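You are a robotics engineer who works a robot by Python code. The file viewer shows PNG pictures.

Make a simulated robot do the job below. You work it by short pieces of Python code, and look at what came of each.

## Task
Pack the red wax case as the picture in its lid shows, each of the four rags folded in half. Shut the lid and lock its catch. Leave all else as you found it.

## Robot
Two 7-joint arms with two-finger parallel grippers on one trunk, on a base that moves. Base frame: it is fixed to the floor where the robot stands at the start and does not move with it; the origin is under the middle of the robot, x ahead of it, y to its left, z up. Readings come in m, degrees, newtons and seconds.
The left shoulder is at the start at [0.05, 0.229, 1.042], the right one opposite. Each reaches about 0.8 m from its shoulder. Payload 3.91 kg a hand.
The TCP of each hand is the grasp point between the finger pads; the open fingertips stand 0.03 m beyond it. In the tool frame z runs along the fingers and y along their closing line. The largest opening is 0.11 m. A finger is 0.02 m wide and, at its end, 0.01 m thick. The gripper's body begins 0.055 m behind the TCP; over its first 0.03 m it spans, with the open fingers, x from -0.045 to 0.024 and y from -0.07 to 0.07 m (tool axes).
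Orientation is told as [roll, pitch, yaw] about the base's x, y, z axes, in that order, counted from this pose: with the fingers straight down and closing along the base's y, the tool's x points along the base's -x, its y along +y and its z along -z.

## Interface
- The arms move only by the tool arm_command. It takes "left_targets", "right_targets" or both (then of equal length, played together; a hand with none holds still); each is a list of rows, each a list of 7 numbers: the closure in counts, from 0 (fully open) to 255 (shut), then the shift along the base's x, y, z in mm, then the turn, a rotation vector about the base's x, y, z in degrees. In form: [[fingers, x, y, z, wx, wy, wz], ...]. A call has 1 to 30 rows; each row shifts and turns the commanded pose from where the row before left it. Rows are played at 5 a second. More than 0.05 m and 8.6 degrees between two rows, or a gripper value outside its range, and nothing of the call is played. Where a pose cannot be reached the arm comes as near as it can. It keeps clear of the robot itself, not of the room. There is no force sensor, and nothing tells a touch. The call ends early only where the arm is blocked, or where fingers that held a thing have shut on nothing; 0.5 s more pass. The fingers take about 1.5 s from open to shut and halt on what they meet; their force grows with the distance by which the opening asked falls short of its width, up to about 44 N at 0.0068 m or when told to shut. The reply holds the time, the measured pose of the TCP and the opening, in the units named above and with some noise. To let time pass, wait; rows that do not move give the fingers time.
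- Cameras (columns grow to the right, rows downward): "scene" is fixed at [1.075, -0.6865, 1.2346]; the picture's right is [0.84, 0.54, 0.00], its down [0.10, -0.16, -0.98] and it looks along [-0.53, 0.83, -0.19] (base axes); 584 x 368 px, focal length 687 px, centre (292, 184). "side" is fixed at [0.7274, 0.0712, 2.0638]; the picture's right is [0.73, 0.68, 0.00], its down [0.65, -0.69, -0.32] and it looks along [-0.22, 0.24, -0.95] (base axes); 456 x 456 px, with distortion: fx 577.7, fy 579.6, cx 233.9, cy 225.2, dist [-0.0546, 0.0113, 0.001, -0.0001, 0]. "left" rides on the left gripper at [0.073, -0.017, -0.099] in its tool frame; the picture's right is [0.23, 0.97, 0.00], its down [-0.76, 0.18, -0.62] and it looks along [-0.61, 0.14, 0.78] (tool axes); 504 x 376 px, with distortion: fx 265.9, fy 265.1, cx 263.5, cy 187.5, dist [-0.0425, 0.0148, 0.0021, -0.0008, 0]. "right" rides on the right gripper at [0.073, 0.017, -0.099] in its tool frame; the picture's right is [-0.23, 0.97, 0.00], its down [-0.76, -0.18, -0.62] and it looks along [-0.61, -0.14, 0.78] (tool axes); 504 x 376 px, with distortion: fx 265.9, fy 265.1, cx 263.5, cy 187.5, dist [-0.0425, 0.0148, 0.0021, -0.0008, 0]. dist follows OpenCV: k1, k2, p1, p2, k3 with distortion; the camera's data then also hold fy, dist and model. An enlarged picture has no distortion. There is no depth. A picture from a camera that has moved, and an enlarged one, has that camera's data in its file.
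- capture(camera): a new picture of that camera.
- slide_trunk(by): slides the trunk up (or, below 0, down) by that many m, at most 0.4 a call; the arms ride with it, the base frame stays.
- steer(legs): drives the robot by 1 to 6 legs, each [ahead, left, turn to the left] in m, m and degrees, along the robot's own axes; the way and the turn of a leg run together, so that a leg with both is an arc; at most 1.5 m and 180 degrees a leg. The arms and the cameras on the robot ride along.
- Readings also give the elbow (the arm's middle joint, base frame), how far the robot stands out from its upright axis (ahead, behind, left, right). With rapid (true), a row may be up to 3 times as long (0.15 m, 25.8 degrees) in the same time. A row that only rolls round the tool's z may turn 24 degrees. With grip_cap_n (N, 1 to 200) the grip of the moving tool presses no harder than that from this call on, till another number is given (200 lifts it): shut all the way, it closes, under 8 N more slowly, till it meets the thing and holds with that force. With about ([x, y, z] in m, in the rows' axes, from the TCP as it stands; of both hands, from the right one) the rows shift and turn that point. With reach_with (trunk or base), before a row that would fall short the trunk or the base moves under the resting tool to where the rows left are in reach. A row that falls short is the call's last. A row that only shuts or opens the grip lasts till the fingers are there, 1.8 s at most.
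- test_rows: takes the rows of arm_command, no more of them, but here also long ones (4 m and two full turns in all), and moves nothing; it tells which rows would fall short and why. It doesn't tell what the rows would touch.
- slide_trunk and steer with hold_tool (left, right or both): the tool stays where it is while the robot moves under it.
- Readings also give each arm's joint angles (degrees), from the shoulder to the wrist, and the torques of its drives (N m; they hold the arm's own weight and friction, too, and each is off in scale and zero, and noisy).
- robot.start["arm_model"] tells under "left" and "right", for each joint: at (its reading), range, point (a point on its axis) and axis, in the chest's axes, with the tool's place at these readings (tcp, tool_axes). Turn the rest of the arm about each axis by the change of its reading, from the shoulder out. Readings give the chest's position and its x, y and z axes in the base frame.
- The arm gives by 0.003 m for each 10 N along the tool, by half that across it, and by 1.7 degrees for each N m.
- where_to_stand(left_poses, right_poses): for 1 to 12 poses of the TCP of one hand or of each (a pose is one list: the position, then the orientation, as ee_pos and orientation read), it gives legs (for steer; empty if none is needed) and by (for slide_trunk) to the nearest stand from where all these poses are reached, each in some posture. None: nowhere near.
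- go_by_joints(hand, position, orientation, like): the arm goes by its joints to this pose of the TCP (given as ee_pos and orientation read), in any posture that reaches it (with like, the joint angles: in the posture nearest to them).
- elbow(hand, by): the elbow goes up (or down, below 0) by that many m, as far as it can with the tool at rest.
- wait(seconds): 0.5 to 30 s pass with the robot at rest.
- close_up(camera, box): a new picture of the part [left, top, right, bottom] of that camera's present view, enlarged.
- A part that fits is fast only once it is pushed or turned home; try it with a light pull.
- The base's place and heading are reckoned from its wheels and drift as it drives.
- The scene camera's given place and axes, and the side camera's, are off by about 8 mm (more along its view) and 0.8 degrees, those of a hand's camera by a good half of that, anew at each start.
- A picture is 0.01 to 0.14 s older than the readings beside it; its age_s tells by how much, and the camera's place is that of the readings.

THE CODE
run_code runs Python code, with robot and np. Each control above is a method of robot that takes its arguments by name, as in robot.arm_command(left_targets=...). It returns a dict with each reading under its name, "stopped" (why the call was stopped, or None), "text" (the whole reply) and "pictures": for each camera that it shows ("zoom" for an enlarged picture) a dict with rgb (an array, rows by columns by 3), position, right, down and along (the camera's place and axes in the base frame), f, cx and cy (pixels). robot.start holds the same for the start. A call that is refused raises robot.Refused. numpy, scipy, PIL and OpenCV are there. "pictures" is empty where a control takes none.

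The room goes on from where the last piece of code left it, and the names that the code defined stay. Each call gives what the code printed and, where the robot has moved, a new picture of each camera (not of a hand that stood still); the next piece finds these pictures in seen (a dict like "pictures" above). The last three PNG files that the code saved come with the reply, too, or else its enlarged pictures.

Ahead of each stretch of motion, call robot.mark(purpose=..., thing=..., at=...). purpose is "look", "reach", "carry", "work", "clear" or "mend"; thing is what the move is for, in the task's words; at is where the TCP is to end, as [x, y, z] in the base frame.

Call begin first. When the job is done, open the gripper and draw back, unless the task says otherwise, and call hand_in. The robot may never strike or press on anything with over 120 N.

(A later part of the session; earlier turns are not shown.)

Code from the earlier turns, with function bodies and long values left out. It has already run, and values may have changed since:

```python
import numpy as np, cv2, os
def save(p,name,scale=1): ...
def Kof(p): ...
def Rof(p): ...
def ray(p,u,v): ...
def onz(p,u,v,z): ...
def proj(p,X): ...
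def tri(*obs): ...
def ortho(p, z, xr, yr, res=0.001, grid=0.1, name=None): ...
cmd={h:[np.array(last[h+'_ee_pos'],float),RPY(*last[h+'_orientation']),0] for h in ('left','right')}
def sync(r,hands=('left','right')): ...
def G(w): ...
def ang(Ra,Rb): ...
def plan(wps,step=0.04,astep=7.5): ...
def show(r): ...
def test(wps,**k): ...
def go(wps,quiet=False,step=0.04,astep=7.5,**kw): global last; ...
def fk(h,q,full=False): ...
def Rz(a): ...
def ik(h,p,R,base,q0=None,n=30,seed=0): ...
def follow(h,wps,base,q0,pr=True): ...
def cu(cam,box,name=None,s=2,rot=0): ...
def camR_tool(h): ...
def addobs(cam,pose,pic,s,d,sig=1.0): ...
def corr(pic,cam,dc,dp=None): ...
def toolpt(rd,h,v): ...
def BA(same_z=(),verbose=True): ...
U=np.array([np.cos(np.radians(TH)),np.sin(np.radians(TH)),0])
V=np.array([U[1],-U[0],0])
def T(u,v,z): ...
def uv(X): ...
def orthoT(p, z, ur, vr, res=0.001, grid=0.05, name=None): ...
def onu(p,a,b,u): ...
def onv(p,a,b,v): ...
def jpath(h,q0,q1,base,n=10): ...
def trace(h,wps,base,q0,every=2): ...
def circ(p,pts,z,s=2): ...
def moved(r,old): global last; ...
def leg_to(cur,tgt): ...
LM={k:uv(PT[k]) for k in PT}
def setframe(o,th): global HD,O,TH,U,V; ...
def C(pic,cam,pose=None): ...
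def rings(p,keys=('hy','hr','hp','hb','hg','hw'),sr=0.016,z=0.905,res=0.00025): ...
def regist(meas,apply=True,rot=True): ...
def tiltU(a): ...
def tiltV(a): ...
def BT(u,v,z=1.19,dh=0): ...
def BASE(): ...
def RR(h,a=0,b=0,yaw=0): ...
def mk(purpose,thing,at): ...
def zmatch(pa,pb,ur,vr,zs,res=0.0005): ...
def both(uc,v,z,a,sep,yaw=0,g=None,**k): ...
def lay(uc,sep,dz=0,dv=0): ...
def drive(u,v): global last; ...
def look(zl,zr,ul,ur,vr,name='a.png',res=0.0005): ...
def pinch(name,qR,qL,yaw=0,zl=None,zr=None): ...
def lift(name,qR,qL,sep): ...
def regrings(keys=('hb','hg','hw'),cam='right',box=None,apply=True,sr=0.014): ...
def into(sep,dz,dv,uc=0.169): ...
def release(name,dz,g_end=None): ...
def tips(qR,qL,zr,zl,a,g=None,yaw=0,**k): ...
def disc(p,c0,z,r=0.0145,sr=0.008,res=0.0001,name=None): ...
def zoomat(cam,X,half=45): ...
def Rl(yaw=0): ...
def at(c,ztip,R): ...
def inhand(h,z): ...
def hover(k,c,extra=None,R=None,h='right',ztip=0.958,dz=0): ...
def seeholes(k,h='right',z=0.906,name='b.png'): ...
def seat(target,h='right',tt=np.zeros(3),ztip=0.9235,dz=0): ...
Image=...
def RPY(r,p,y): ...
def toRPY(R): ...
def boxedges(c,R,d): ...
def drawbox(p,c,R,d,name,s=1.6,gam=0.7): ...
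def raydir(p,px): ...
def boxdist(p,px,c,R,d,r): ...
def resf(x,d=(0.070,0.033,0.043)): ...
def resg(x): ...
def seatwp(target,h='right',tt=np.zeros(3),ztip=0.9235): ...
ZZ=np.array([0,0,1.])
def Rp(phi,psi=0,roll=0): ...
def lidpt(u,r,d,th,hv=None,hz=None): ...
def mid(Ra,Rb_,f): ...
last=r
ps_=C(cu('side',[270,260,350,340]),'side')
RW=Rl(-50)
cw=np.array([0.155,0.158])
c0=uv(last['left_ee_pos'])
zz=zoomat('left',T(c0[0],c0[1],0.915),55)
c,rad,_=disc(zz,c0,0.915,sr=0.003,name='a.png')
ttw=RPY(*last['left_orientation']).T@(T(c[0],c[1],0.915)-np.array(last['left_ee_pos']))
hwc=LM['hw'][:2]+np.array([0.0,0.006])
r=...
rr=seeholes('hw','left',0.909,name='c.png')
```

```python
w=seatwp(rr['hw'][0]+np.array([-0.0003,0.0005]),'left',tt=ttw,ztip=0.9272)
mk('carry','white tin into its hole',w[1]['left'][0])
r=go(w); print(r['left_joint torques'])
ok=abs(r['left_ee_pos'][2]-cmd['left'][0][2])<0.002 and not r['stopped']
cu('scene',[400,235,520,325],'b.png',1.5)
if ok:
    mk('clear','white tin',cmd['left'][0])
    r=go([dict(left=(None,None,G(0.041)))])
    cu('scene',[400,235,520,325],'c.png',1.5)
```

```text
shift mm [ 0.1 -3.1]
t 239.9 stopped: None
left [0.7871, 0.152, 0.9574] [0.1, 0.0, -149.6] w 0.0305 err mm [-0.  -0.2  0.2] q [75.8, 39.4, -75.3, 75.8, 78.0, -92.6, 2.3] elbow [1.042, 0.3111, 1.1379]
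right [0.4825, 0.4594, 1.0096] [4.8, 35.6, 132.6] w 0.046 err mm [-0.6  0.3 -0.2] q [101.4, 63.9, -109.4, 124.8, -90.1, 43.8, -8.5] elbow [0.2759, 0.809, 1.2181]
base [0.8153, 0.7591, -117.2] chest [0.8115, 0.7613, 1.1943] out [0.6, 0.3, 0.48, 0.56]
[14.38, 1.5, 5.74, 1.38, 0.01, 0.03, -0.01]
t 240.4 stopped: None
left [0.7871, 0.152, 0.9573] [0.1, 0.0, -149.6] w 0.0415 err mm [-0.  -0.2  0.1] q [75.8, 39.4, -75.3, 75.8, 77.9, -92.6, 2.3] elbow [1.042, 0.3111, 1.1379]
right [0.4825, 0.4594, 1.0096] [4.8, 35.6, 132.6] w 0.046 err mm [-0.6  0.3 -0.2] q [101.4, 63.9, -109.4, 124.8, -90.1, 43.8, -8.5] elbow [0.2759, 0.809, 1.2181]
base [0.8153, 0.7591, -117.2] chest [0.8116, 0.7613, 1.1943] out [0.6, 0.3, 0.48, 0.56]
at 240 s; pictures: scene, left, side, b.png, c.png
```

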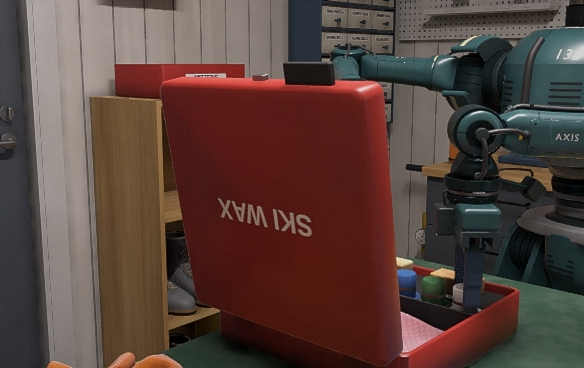

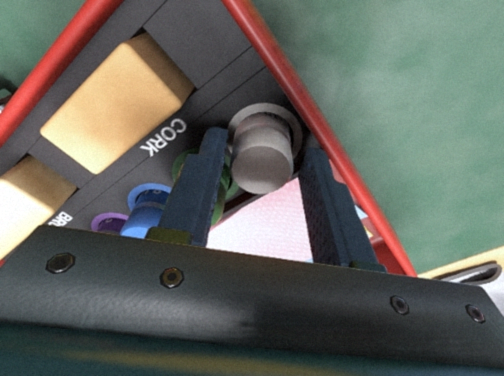

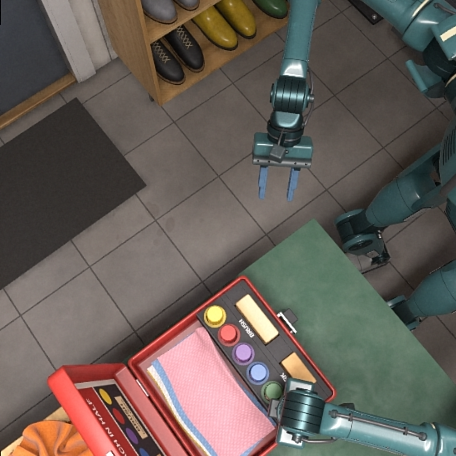

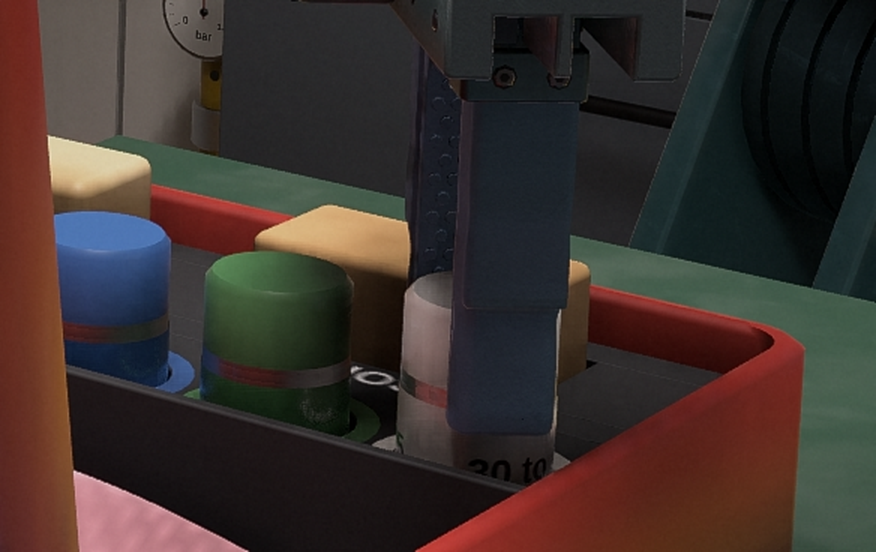

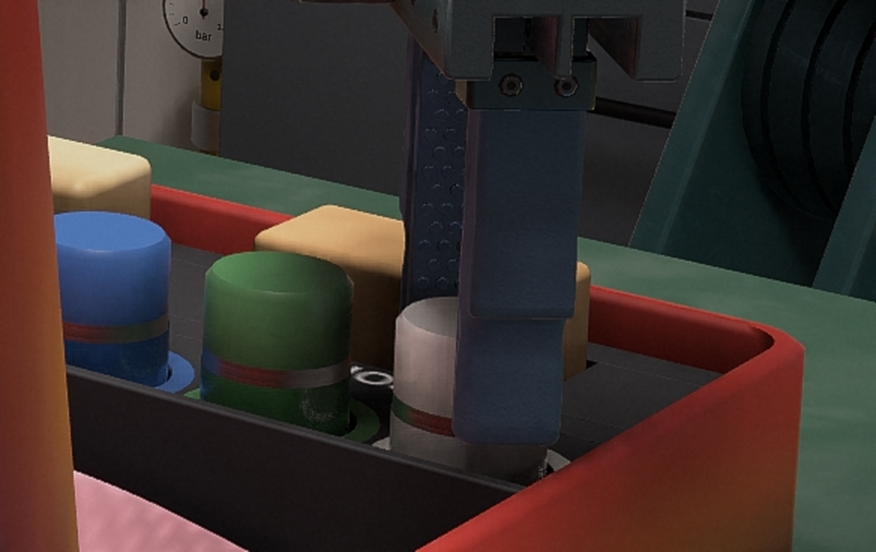

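```python
RA=Rp(15,0,180); piv=lidpt(0.24,0.312,0.02,100); pre=piv-0.085*RA[:,2]
p=cmd['left'][0]
w=[dict(left=([p[0],p[1],0.995],RW,None),step=0.04),
   dict(left=(T(0.272,0.335,1.12),mid(RW,RA,0.36),G(0.085)),astep=8.2),
   dict(left=(T(0.25,0.42,1.225),mid(RW,RA,0.76),None),astep=8.2),
   dict(left=(pre,RA,None),astep=8.2)]
print(uv(pre)); test(w)
mk('reach','lid of the wax case (its tab)',pre)
r=go(w)
pl=C(robot.capture(camera='left')['pictures']['left'],'left'); save(pl['rgb'],'a.png',2)
pz=zoomat('left',piv,70); save(pz['rgb'],'b.png',2)
ps=C(cu('scene',[230,20,420,140],'c.png',1.6),'scene')
```

```text
[0.24   0.5033 1.2468]
{'left': 13} every row is in reach
t 243.7 stopped: None
left [0.7109, -0.0241, 1.2465] [-0.5, -74.9, -99.2] w 0.085 err mm [-0.  -0.7 -0.3] q [90.5, 29.9, -70.4, 67.4, 21.4, -62.6, 59.5] elbow [0.9891, 0.3019, 1.2039]
right [0.4824, 0.4593, 1.0096] [4.8, 35.6, 132.6] w 0.046 err mm [-0.7  0.2 -0.2] q [101.4, 63.9, -109.5, 124.8, -90.1, 43.7, -8.5] elbow [0.2759, 0.809, 1.2181]
base [0.8153, 0.7591, -117.2] chest [0.8115, 0.7612, 1.1949] out [0.79, 0.3, 0.44, 0.56]
at 244 s; pictures: scene, left, side, a.png, b.png, c.png
```

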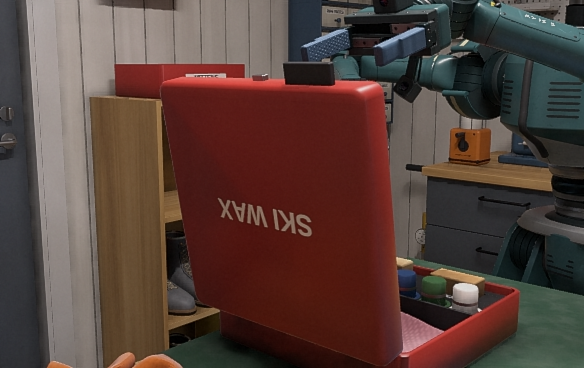

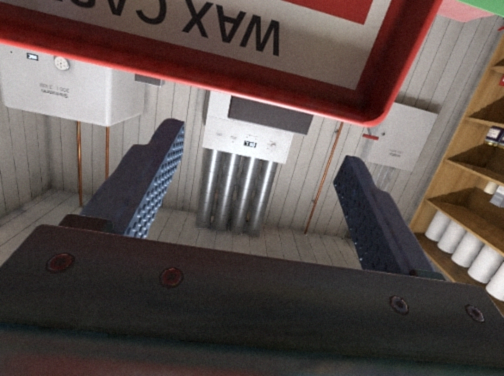

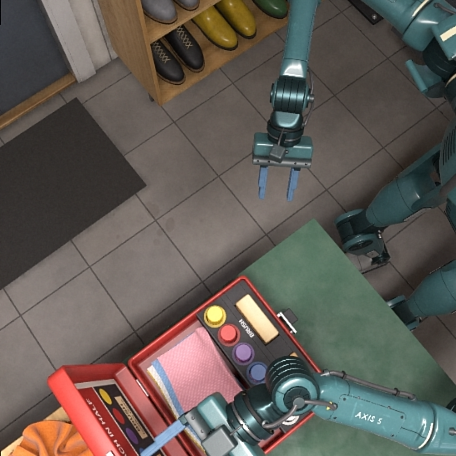

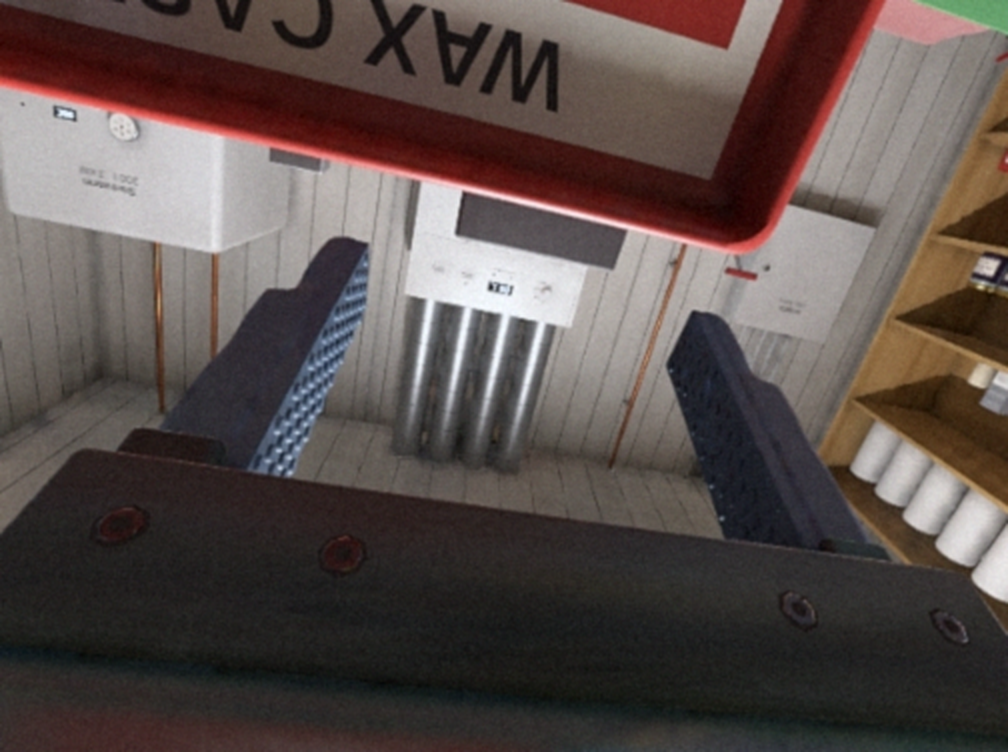

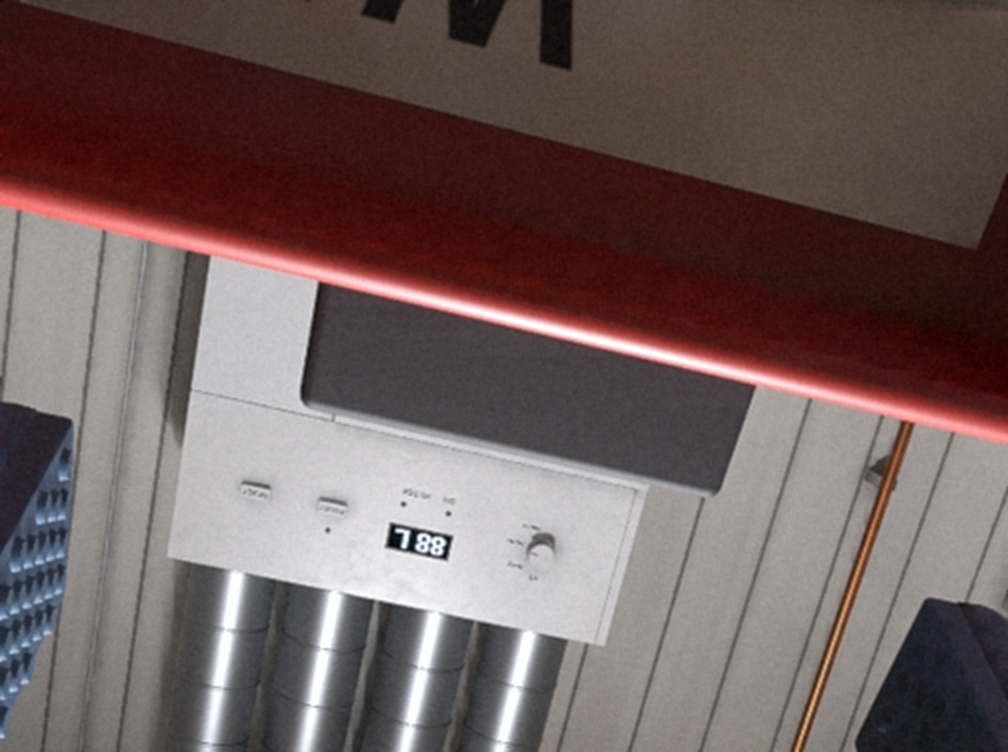

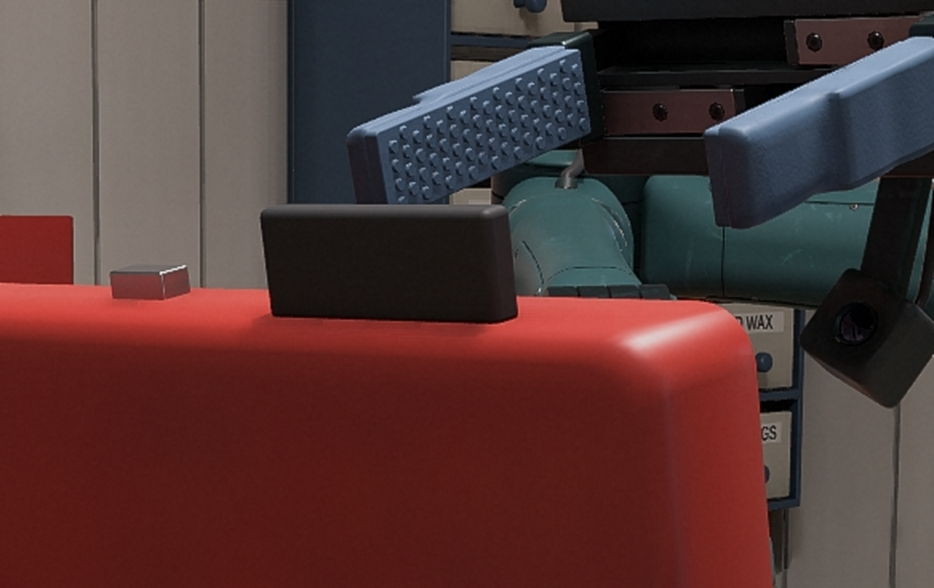

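```python
tp=np.array(last['left_ee_pos']); Rt=RPY(*last['left_orientation']); wd=last['left_gripper_width']
im=cv2.resize(ps['rgb'],None,fx=1.6,fy=1.6,interpolation=cv2.INTER_CUBIC)
for sgn in(-1,1):
    P=np.array([tp+Rt@np.array([a,sgn*(wd/2+b_),0.03]) for a,b_ in((-0.01,0),(0.01,0),(0.01,0.01),(-0.01,0.01))])
    q=proj(ps,P)*1.6; print(q.round(0).tolist()); cv2.polylines(im,[q.astype(np.int32)],True,(0,255,255),1)
Image.fromarray(im).save('a.png')
def tri2(pa,xa,pb,xb):
    o1,d1=np.array(pa['position']),raydir(pa,xa); o2,d2=np.array(pb['position']),raydir(pb,xb)
    t=np.linalg.lstsq(np.c_[d1,-d2],o2-o1,rcond=None)[0]; A=o1+t[0]*d1; B=o2+t[1]*d2
    return uv(A),uv(B)
print(tri2(pz,np.array([716,497])/2,ps,np.array([508,207])/1.6))
print(tri2(pz,np.array([300,405])/2,ps,np.array([276,206])/1.6))
print('cam',uv(pz['position']))
for vv in (0.575,0.585,0.595):
    print(vv,[uv(np.array(pz['position'])+raydir(pz,np.array(x_)/2)*((vv-uv(pz['position'])[1])/(raydir(pz,np.array(x_)/2)@V))) for x_ in ([716,497],[300,405],[0,205],[1000,438])])
```

```text
[[362.0, 120.0], [377.0, 210.0], [343.0, 210.0], [328.0, 121.0]]
[[677.0, 116.0], [690.0, 212.0], [731.0, 213.0], [718.0, 115.0]]
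(array([0.2692, 0.5729, 1.2314]), array([0.2688, 0.5732, 1.2304]))
(array([0.2137, 0.5803, 1.2324]), array([0.2134, 0.5806, 1.2305]))
cam [0.222  0.3922 1.2011]
0.575 [array([0.2697, 0.575 , 1.2318]), array([0.214 , 0.575 , 1.2316]), array([0.1752, 0.575 , 1.216 ]), array([0.3046, 0.575 , 1.2164])]
0.585 [array([0.2723, 0.585 , 1.2335]), array([0.2135, 0.585 , 1.2332]), array([0.1727, 0.585 , 1.2168]), array([0.3091, 0.585 , 1.2172])]
0.595 [array([0.2749, 0.595 , 1.2351]), array([0.2131, 0.595 , 1.2349]), array([0.1701, 0.595 , 1.2176]), array([0.3136, 0.595 , 1.2181])]
at 244 s; pictures: a.png
```

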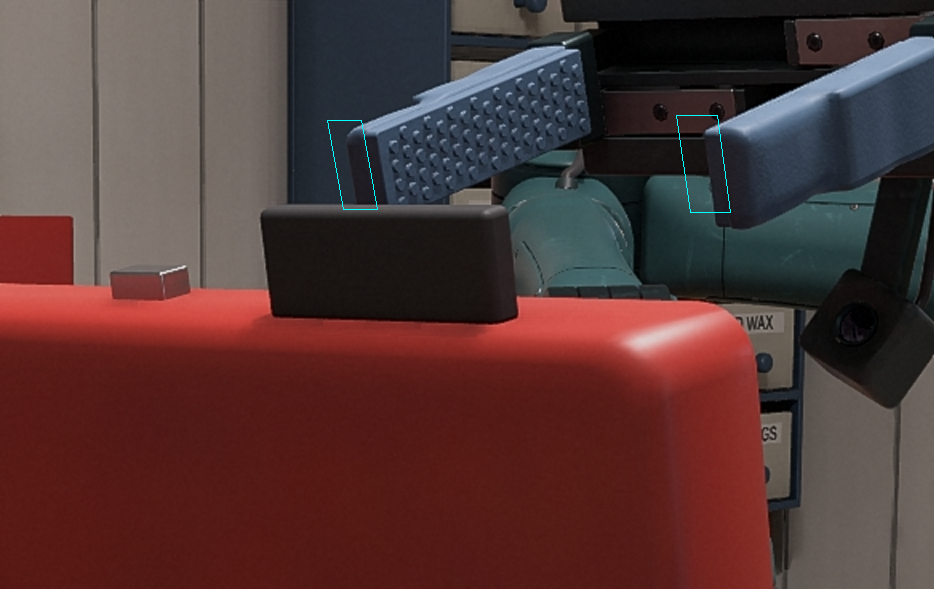

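```python
off=np.array([23,11])
print(tri2(pz,np.array([717,497])/2,ps,(np.array([508,206])-off)/1.6))
def onplane_u(p,px,u_):
    o=np.array(p['position']); d=raydir(p,px); return uv(o+d*((u_-uv(o)[0])/(d@U)))
for u_ in (0.2715,):
    for nm,x_ in (('tip inner',(508,206)),('tip outer',(490,207)),('base outer',(500,324)),('base inner',(518,318))):
        print(nm,onplane_u(ps,(np.array(x_)-off)/1.6,u_))
for nm,x_ in (('tip outer -u',(260,208)),('base outer -u',(272,317))): print(nm,onplane_u(ps,(np.array(x_)-off)/1.6,0.2135))
for nm,x_ in (('keeper top outer',(161,271)),('keeper top inner',(188,265)),('keeper base outer',(163,300)),('keeper base inner',(190,293))): print(nm,onplane_u(ps,(np.array(x_)-off)/1.6,0.176))
# lid's inner edge in the left camera, as a function of the assumed v
for vv in (0.555,0.56,0.565,0.57):
    o=np.array(pl['position']); print(vv,[onv(pl,np.array(x_)/2,vv).round(4) if False else None for x_ in ()] ,[uv(o+raydir(pz,np.array(x_)/2)*((vv-uv(o)[1])/(raydir(pz,np.array(x_)/2)@V))) for x_ in ([0,205],[1000,438])])
pk=C(cu('left',[110,40,210,115],'a.png',1.5),'left'); pc_=C(cu('left',[330,0,480,140],'b.png',1.5),'left')
```

```text
(array([0.2723, 0.5843, 1.2333]), array([0.2721, 0.5844, 1.2328]))
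tip inner [0.2715 0.5837 1.2328]
tip outer [0.2715 0.5892 1.2326]
base outer [0.2715 0.5859 1.2101]
base inner [0.2715 0.5804 1.2111]
tip outer -u [0.2135 0.5925 1.2324]
base outer -u [0.2135 0.5891 1.2102]
keeper top outer [0.176  0.5837 1.219 ]
keeper top inner [0.176  0.5754 1.2201]
keeper base outer [0.176  0.5832 1.2128]
keeper base inner [0.176  0.5748 1.2141]
0.555 [] [array([0.1804, 0.555 , 1.2143]), array([0.2955, 0.555 , 1.2147])]
0.56 [] [array([0.1791, 0.56  , 1.2148]), array([0.2978, 0.56  , 1.2151])]
0.565 [] [array([0.1778, 0.565 , 1.2152]), array([0.3   , 0.565 , 1.2156])]
0.57 [] [array([0.1765, 0.57  , 1.2156]), array([0.3023, 0.57  , 1.216 ])]
at 244 s; pictures: a.png, b.png
```

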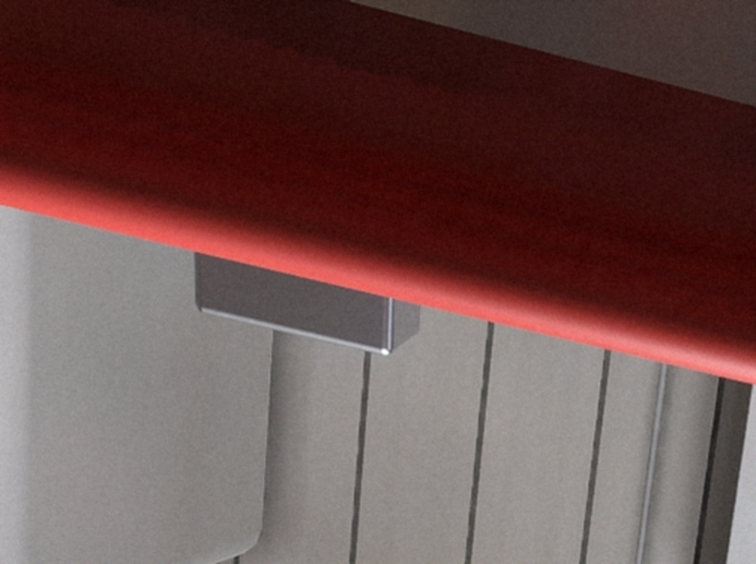

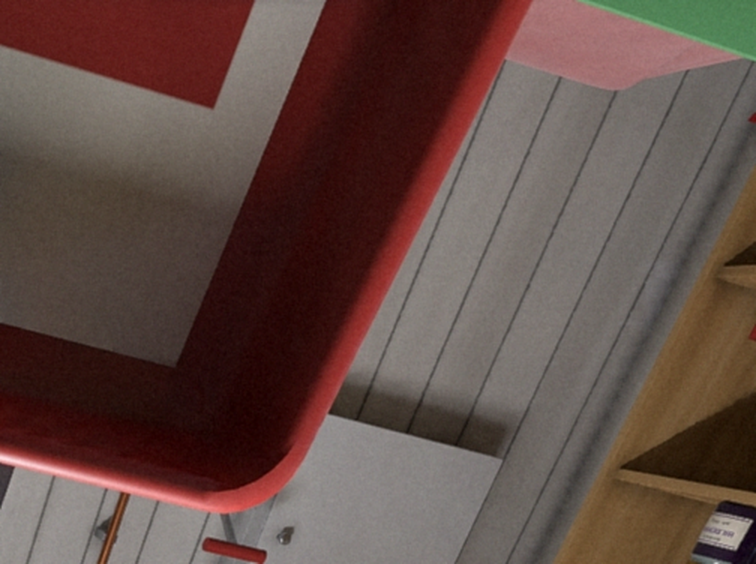

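```python
piv=T(0.2432,0.5865,1.2270); E_=0.009
g=piv-(0.03-E_)*RA[:,2]
mk('reach','lid of the wax case (its tab)',g)
r=go([dict(left=(g-0.03*RA[:,2],RA,None),step=0.02),dict(left=(g,RA,None),step=0.015)])
ps=C(cu('scene',[230,20,420,140],'c.png',1.6),'scene')
pz=zoomat('left',piv,90); save(pz['rgb'],'b.png',1.6)
```

```text
t 245.1 stopped: None
left [0.7038, -0.0852, 1.2321] [0.1, -75.2, -99.4] w 0.085 err mm [ 0.   0.8 -0.3] q [91.5, 19.9, -69.7, 41.8, 21.6, -47.8, 53.5] elbow [0.935, 0.307, 1.2092]
right [0.4826, 0.4595, 1.0097] [4.8, 35.6, 132.6] w 0.046 err mm [-0.5  0.4 -0.1] q [101.4, 63.9, -109.5, 124.8, -90.1, 43.7, -8.5] elbow [0.2759, 0.809, 1.2181]
base [0.8153, 0.7591, -117.2] chest [0.8117, 0.7614, 1.1949] out [0.85, 0.3, 0.39, 0.56]
at 245 s; pictures: scene, left, side, c.png, b.png
```

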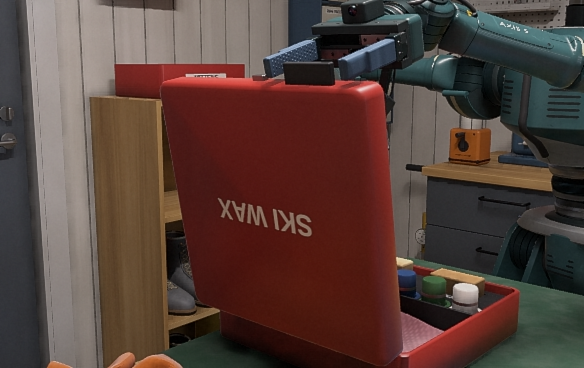

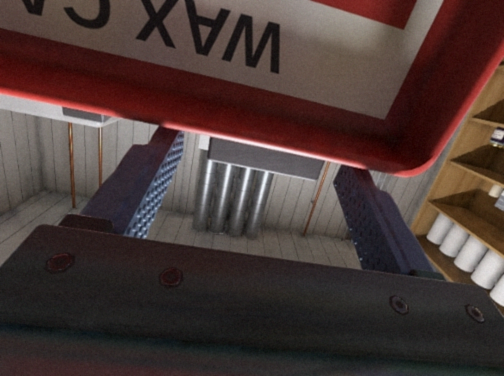

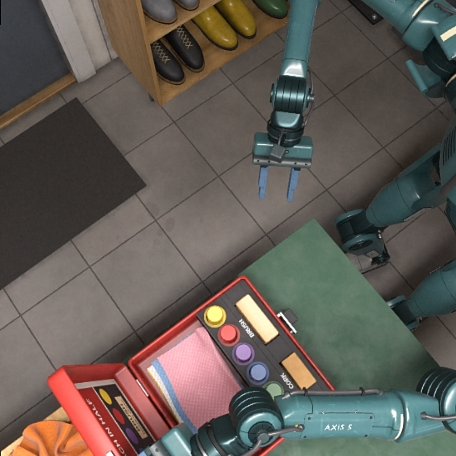

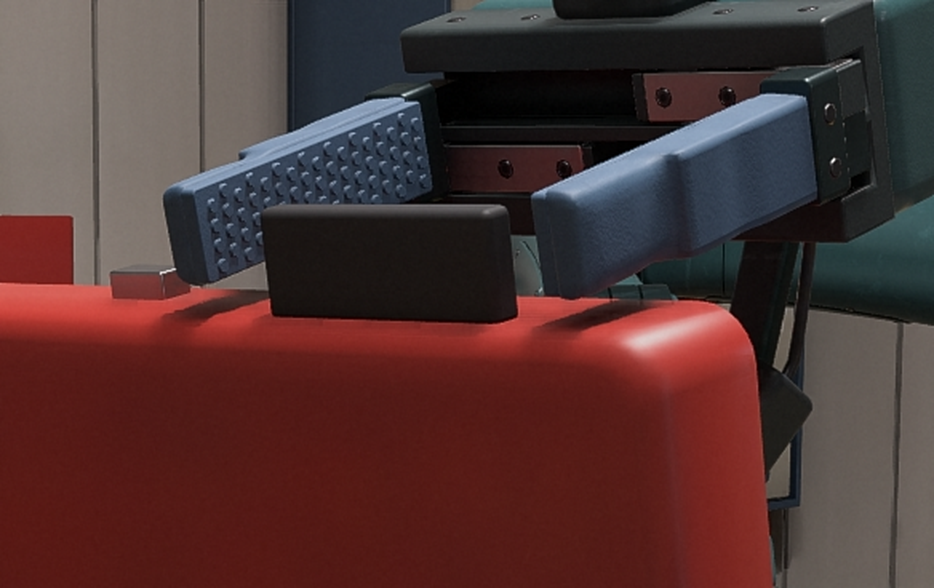

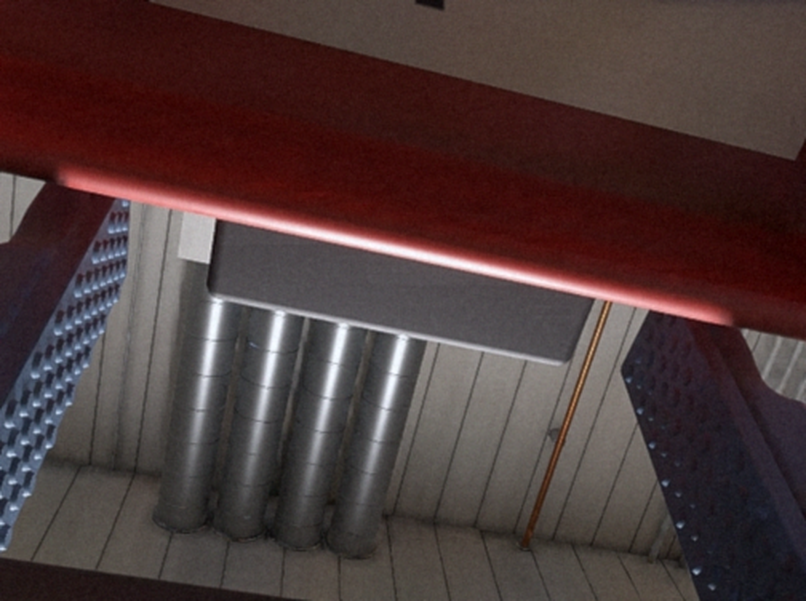

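```python
tp=np.array(last['left_ee_pos']); Rt=RPY(*last['left_orientation'])
o=np.array(pz['position']); print(uv(o),uv(tp))
for vv in (0.58,0.585,0.59):
    P=[o+raydir(pz,np.array(x_)/1.6)*((vv-uv(o)[1])/(raydir(pz,np.array(x_)/1.6)@V)) for x_ in ([206,298],[567,367])]
    print(vv,[uv(x_) for x_ in P],'in tool',(Rt.T@((P[0]+P[1])/2-tp)).round(4))
```

```text
[0.2241 0.4541 1.1859] [0.2431 0.5654 1.2321]
0.58 [array([0.2128, 0.58  , 1.2298]), array([0.2698, 0.58  , 1.2299])] in tool [-0.0015 -0.0018  0.0146]
0.585 [array([0.2124, 0.585 , 1.2315]), array([0.2716, 0.585 , 1.2317])] in tool [-0.0045 -0.0011  0.019 ]
0.59 [array([0.212 , 0.59  , 1.2332]), array([0.2734, 0.59  , 1.2334])] in tool [-0.0075 -0.0004  0.0234]
at 245 s; pictures: none, as the robot has not moved
```

```python
TH0_=99.6
def lidpose(th,dz=0):
    f=th/TH0_; ph=np.interp(th,[0,10,20,30,50,TH0_],[85,72,61,53,41,15]); R=Rp(ph,0,180)
    pv=lidpt(0.2432,0.3135,0.0215,th)+V*(0.0045*f+0.003*(1-f))+ZZ*(0.0007*f+0.004*(1-f)+dz)
    return pv-(0.03-E_)*R[:,2],R,None
print(uv(lidpose(TH0_)[0]),uv(cmd['left'][0]))
mk('reach','lid of the wax case (its tab)',lidpose(TH0_)[0])
r=go([dict(left=(lidpose(TH0_)[0],RA,G(0.075)))],quiet=True)
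r=go([dict(left=(None,None,255))],grip_cap_n=25); print(r['left_joint torques'])
ths=[98,95,91,86.5,82,77,72,67,62,57,52,47,42,37,32,27,22.5,18,14,10.5,7.5,5]
test([dict(left=lidpose(t_),astep=8.4) for t_ in ths+[3,1,0]])
q=last['left_joint angles']
for t_ in (80,60,50,40,30,20,10,0):
    p_,R_,_=lidpose(t_); q=ik('left',p_,R_,BASE(),q0=q)[0][1]; print(t_,q)
ps=C(cu('scene',[230,20,420,140],'c.png',1.6),'scene')
```

```text
[0.2432 0.5692 1.2327] [0.2432 0.5662 1.2324]
t 247.3 stopped: None
left [0.7035, -0.0889, 1.2319] [0.2, -75.1, -99.4] w 0.0597 err mm [ 0.2  0.  -0.8] q [91.7, 18.9, -69.5, 39.5, 21.9, -46.8, 52.8] elbow [0.93, 0.309, 1.2109]
right [0.4825, 0.4594, 1.0096] [4.8, 35.6, 132.6] w 0.046 err mm [-0.6  0.3 -0.2] q [101.4, 63.9, -109.5, 124.8, -90.1, 43.7, -8.5] elbow [0.2759, 0.809, 1.2181]
base [0.8153, 0.7591, -117.2] chest [0.8117, 0.7613, 1.1949] out [0.85, 0.3, 0.38, 0.56]
[17.9, 0.2, 3.52, 2.05, -0.45, 0.52, 0.01]
{'left': 25} every row is in reach
80 [ 92.  32. -68.  75.  31. -76.  56.]
60 [ 91.  38. -66.  97.  41. -95.  64.]
50 [  88.   40.  -65.  106.   46. -101.   69.]
40 [  85.   40.  -65.  112.   50. -106.   75.]
30 [  81.   41.  -65.  117.   54. -108.   80.]
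20 [  76.   42.  -65.  119.   57. -107.   83.]
10 [  70.   42.  -65.  116.   63. -104.   82.]
0 [  65.   41.  -66.  107.   69. -101.   78.]
at 247 s; pictures: scene, left, side, c.png
```

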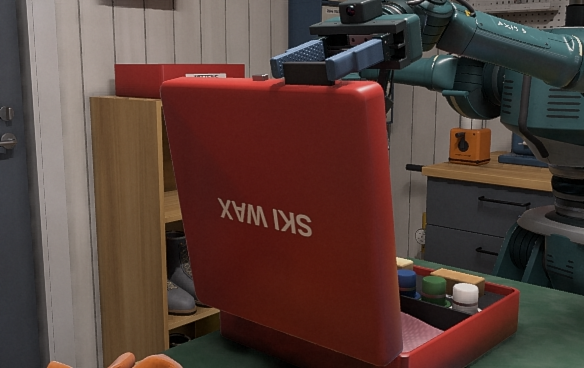

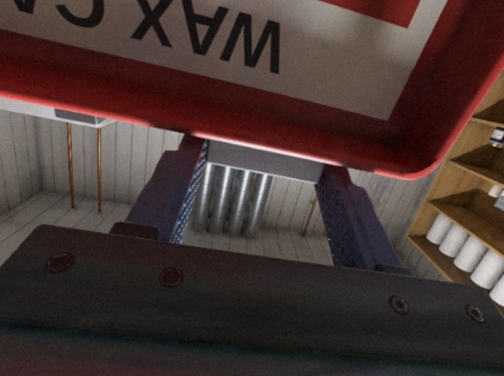

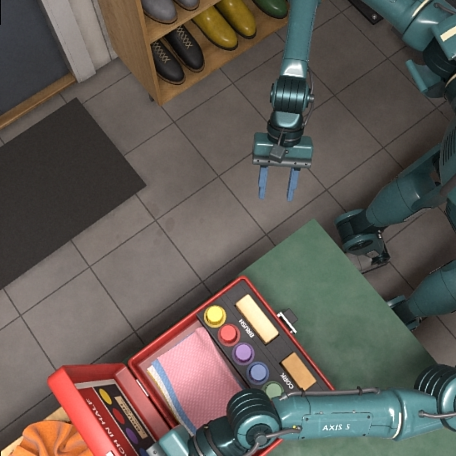

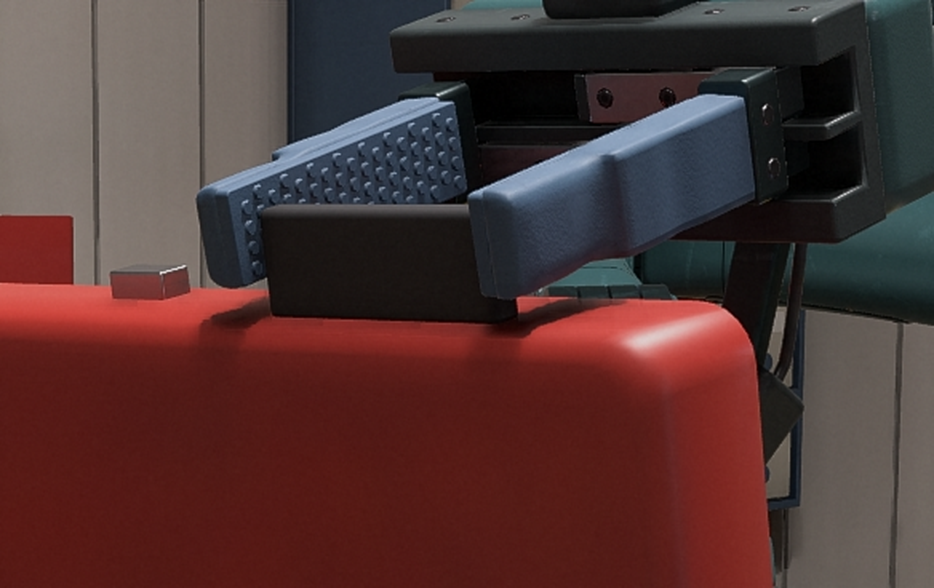

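```python
mk('work','shut the lid of the wax case',lidpose(0)[0])
r=go([dict(left=lidpose(t_),astep=8.4) for t_ in ths[:10]]); print(r['left_joint torques'])
ps0=C(robot.capture(camera='scene')['pictures']['scene'],'scene'); q=proj(ps0,lidpt(0.27,0.3135,0.0215,57))[0]
cu('scene',[int(q[0]-70),int(max(0,q[1]-45)),int(q[0]+70),int(max(0,q[1]-45)+88)],'c.png',1.6)
save(zoomat('left',lidpt(0.2432,0.3135,0.0215,57),90)['rgb'],'b.png',1.6)
cu('scene',[300,230,540,368],'a.png',1.6)
```

```text
t 249.8 stopped: None
left [0.7443, 0.1296, 1.2101] [-0.2, -53.2, -99.3] w 0.06 err mm [ 4.6 -1.7 -0.4] q [88.9, 39.4, -64.8, 100.5, 41.4, -96.4, 64.5] elbow [1.041, 0.3048, 1.1999]
right [0.4834, 0.4592, 1.0102] [4.9, 35.5, 132.6] w 0.046 err mm [0.3 0.1 0.4] q [101.2, 63.8, -109.6, 124.8, -90.3, 43.5, -8.5] elbow [0.276, 0.8091, 1.219]
base [0.8153, 0.7591, -117.2] chest [0.8127, 0.761, 1.1963] out [0.63, 0.3, 0.49, 0.56]
[12.78, -3.52, 5.51, 2.02, 0.28, 1.3, 0.04]
at 250 s; pictures: scene, left, side, c.png, b.png, a.png
```

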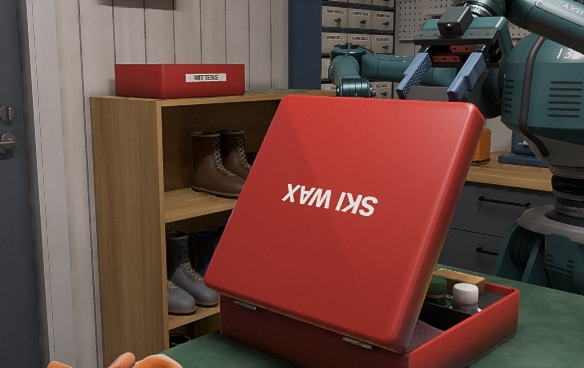

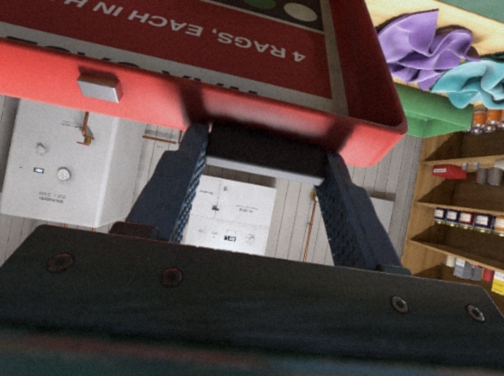

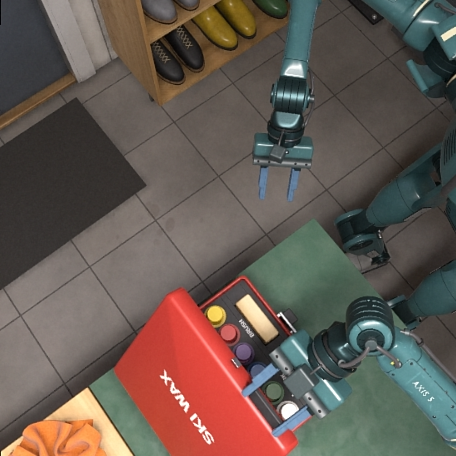

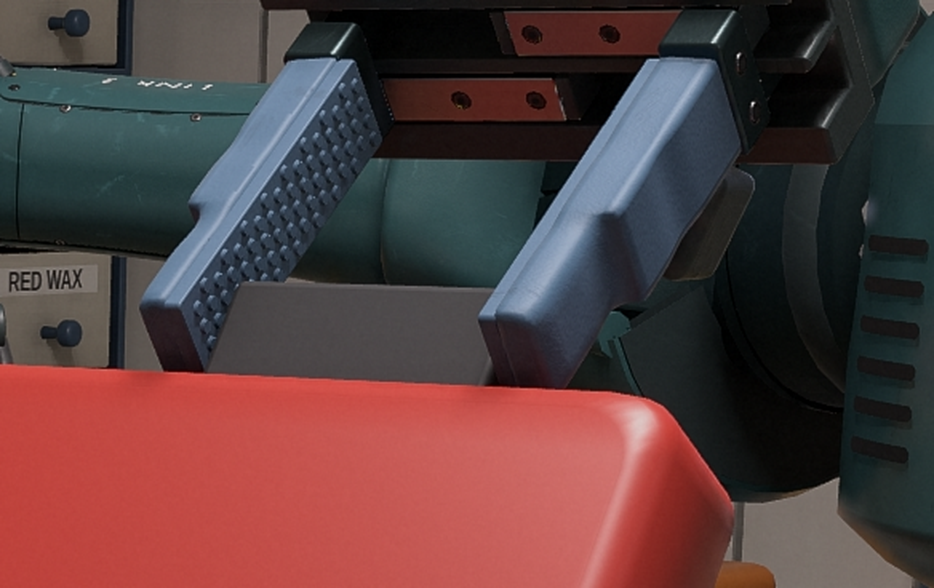

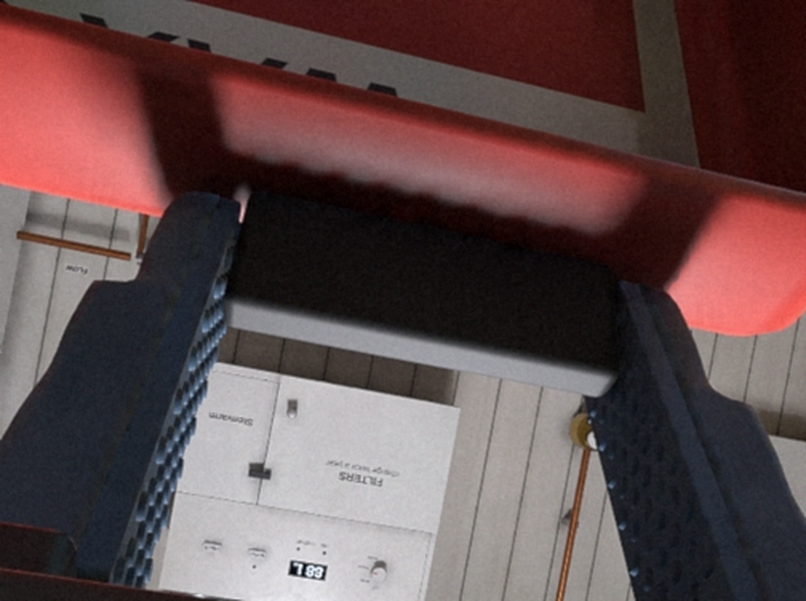

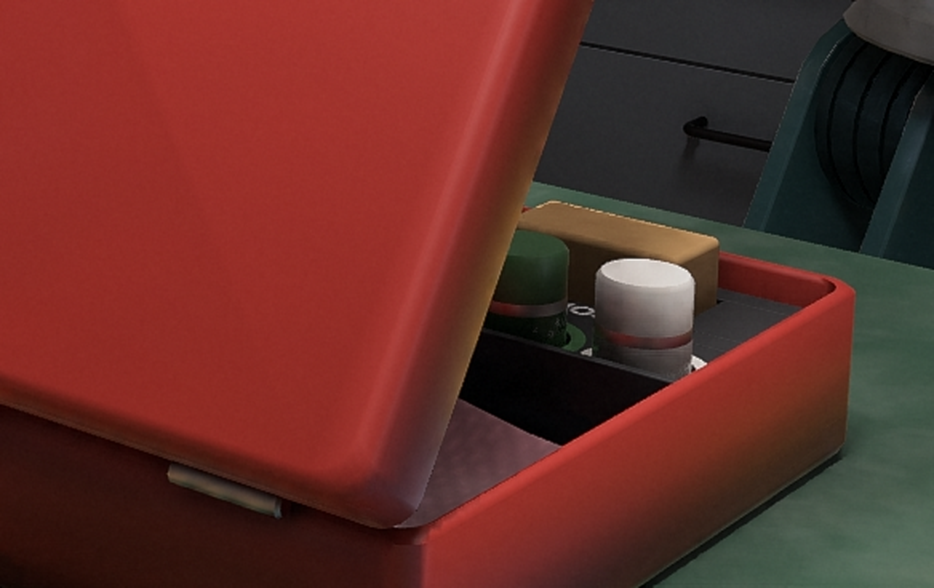

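```python
pz=zoomat('left',lidpt(0.2432,0.3135,0.0215,57),90)
tp=np.array(last['left_ee_pos']); Rt=RPY(*last['left_orientation']); o=np.array(pz['position'])
def span(p,xa,xb,L):
    da,db=raydir(p,xa),raydir(p,xb); y=Rt[:,1]
    t=np.linalg.lstsq(np.c_[-da,db],y*L*np.sign((db-da)@y),rcond=None)[0]; return o+t[0]*da,o+t[1]*db
for nm,a,b_ in (('tip inner',(227,297),(618,374)),('tip outer',(226,323),(611,401)),('base inner',(247,187),(622,267))):
    A,B=span(pz,np.array(a)/1.6,np.array(b_)/1.6,0.06); m=(A+B)/2
    t=np.radians(57); rad_=-np.cos(t)*V+np.sin(t)*ZZ; n_=np.sin(t)*V+np.cos(t)*ZZ; pv=tp+0.021*Rt[:,2]
    print(nm,uv(m),'rel pivot: radial %.4f normal %.4f'%((m-pv)@rad_,(m-pv)@n_))
pd=C(robot.capture(camera='side')['pictures']['side'],'side'); pd=C(cu('side',[180,260,360,440]),'side')
orthoT(pd,0.92,(-0.01,0.35),(0.17,0.40),res=0.0004,grid=0.02,name='a.png');
```

```text
tip inner [0.2472 0.355  1.1997] rel pivot: radial 0.0066 normal -0.0061
tip outer [0.2476 0.3568 1.2036] rel pivot: radial 0.0089 normal -0.0025
base inner [0.2467 0.3607 1.1825] rel pivot: radial -0.0110 normal -0.0107
at 250 s; pictures: a.png
```

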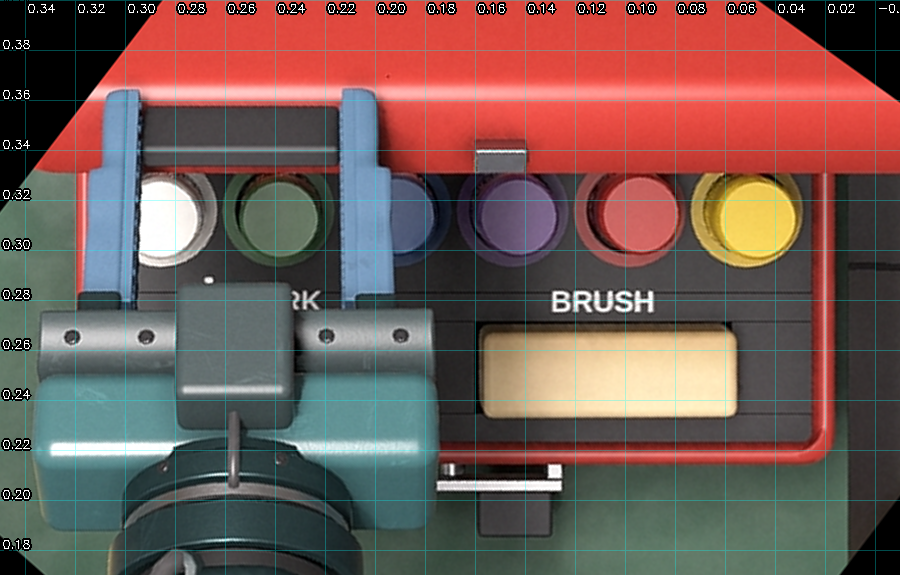

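```python
q=proj(ps0,tp+0.021*Rt[:,2])[0]
pq=C(cu('scene',[int(q[0]-55),int(q[1]-36),int(q[0]+55),int(q[1]+34)]),'scene')
s=2.0; im=cv2.resize((255*(pq['rgb']/255.)**0.7).astype(np.uint8),None,fx=s,fy=s,interpolation=cv2.INTER_CUBIC); Image.fromarray(im).save('a.png')
wd=last['left_gripper_width']
for sgn in(-1,1):
    P=np.array([tp+Rt@np.array([a,sgn*(wd/2+0.001),z_]) for a,z_ in((-0.01,0.03),(0.01,0.03),(0.01,-0.04),(-0.01,-0.04))]); print((proj(pq,P)*s).round(0).tolist())
print(np.round(Rt[:,1]@U,2))
pz2=zoomat('left',tp+0.021*Rt[:,2],75); Image.fromarray(cv2.resize((255*(pz2['rgb']/255.)**0.5).astype(np.uint8),None,fx=2,fy=2,interpolation=cv2.INTER_CUBIC)).save('b.png')
```

```text
[[306.0, 361.0], [358.0, 493.0], [617.0, 131.0], [570.0, -1.0]]
[[774.0, 376.0], [822.0, 515.0], [1075.0, 135.0], [1033.0, -4.0]]
1.0
at 250 s; pictures: a.png, b.png
```

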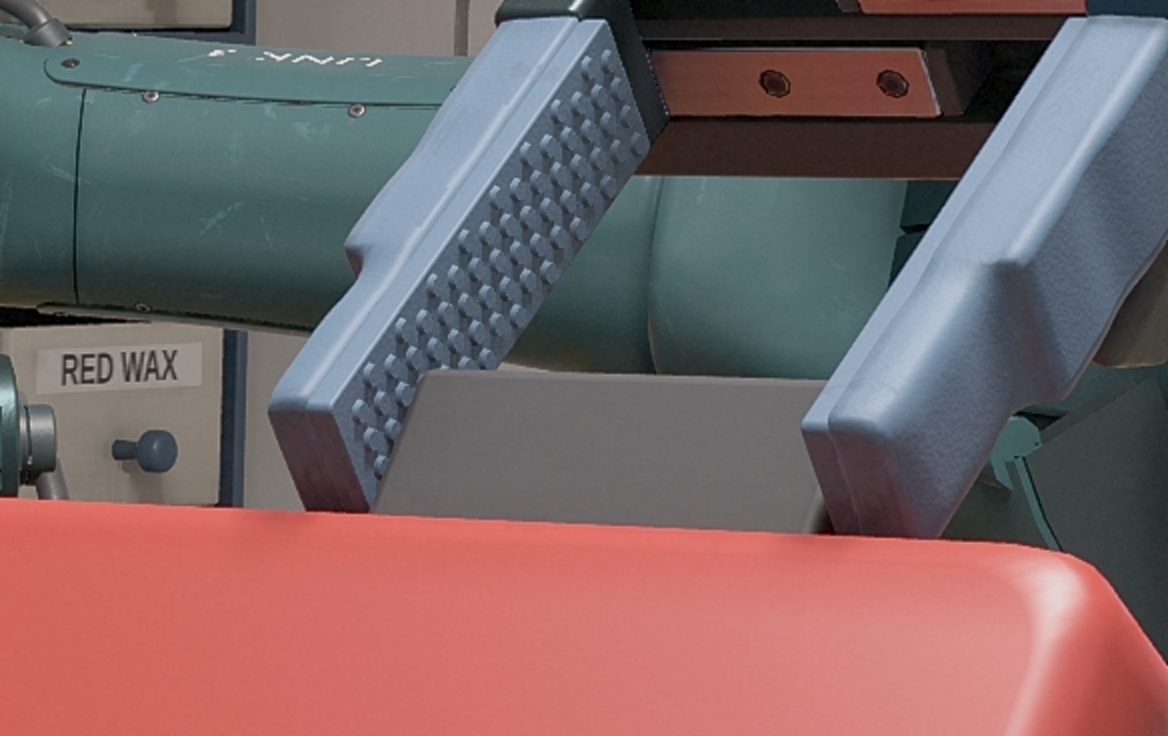

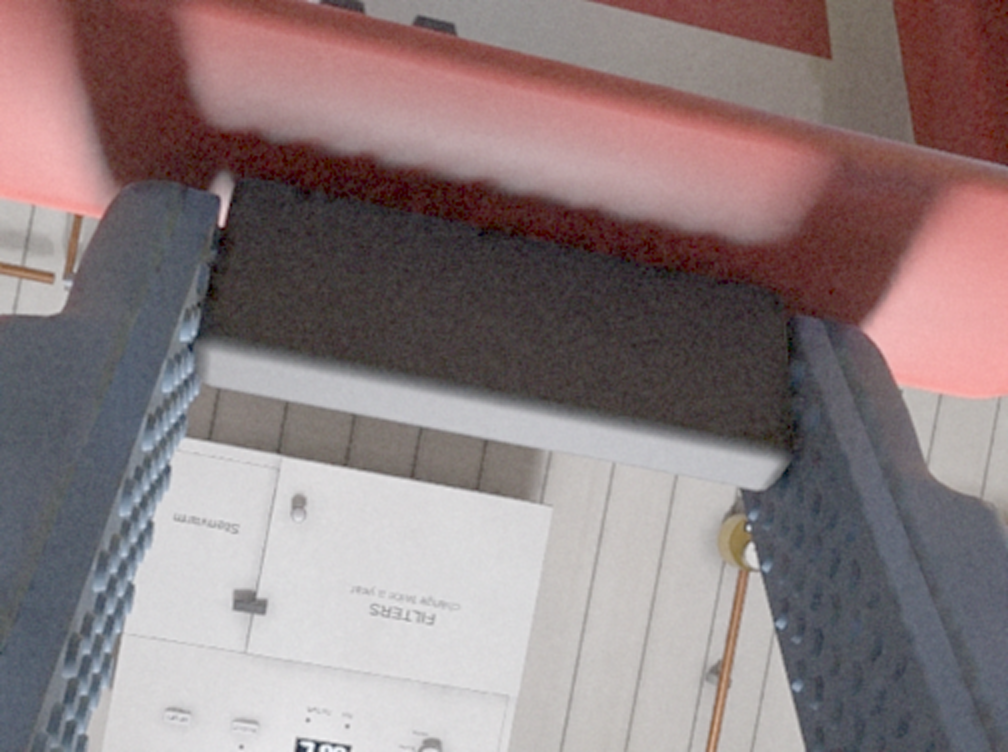

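```python
def lidpose2(th,dz=0):
    f=th/TH0_; ph=np.interp(th,[0,20,57],[48,42,36.8]); R=Rp(ph,-0.8,180)
    u_=np.interp(th,[0,30,57],[0.2505,0.2500,0.2482])
    pv=lidpt(u_,0.3135,0.0215+0.004,th)+V*(0.0045*f+0.003*(1-f))+ZZ*(0.0007*f+0.004*(1-f)+dz)
    return pv-(0.03-E_)*R[:,2],R,None
ths2=[54,50,45.5,41,36.5,32,27.5,23,19,15,11.5,8.5,6,4]
test([dict(left=lidpose2(t_),astep=8.4) for t_ in ths2+[2,0]])
q=last['left_joint angles']
for t_ in (50,40,30,20,10,0):
    p_,R_,_=lidpose2(t_); o_=ik('left',p_,R_,BASE(),q0=q)[0]; q=o_[1]; print(t_,q,'wrist',uv(p_-0.19*R_[:,2]).round(3),'cam',uv(p_+R_@np.array([0.095,-0.017,-0.1])).round(3),uv(o_[2]).round(2))
```

```text
{'left': 16} every row is in reach
50 [  87.   41.  -65.  108.   42. -100.   69.] wrist [0.251 0.167 1.309] cam [0.234 0.179 1.179] [0.52 0.12 1.19]
40 [  83.   43.  -66.  118.   42. -103.   75.] wrist [0.252 0.128 1.278] cam [0.234 0.137 1.148] [0.53 0.12 1.18]
30 [  78.   44.  -68.  126.   40. -106.   82.] wrist [0.252 0.096 1.24 ] cam [0.235 0.102 1.109] [0.54 0.11 1.16]
20 [  73.   45.  -72.  131.   35. -106.   87.] wrist [0.252 0.072 1.197] cam [0.235 0.075 1.066] [0.54 0.11 1.13]
10 [  67.   45.  -76.  132.   31. -104.   91.] wrist [0.252 0.061 1.153] cam [0.235 0.057 1.023] [0.55 0.1  1.11]
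0 [ 62.  45. -80. 130.  27. -99.  93.] wrist [0.252 0.06  1.107] cam [0.236 0.049 0.977] [0.55 0.09 1.09]
at 250 s; pictures: scene, side
```

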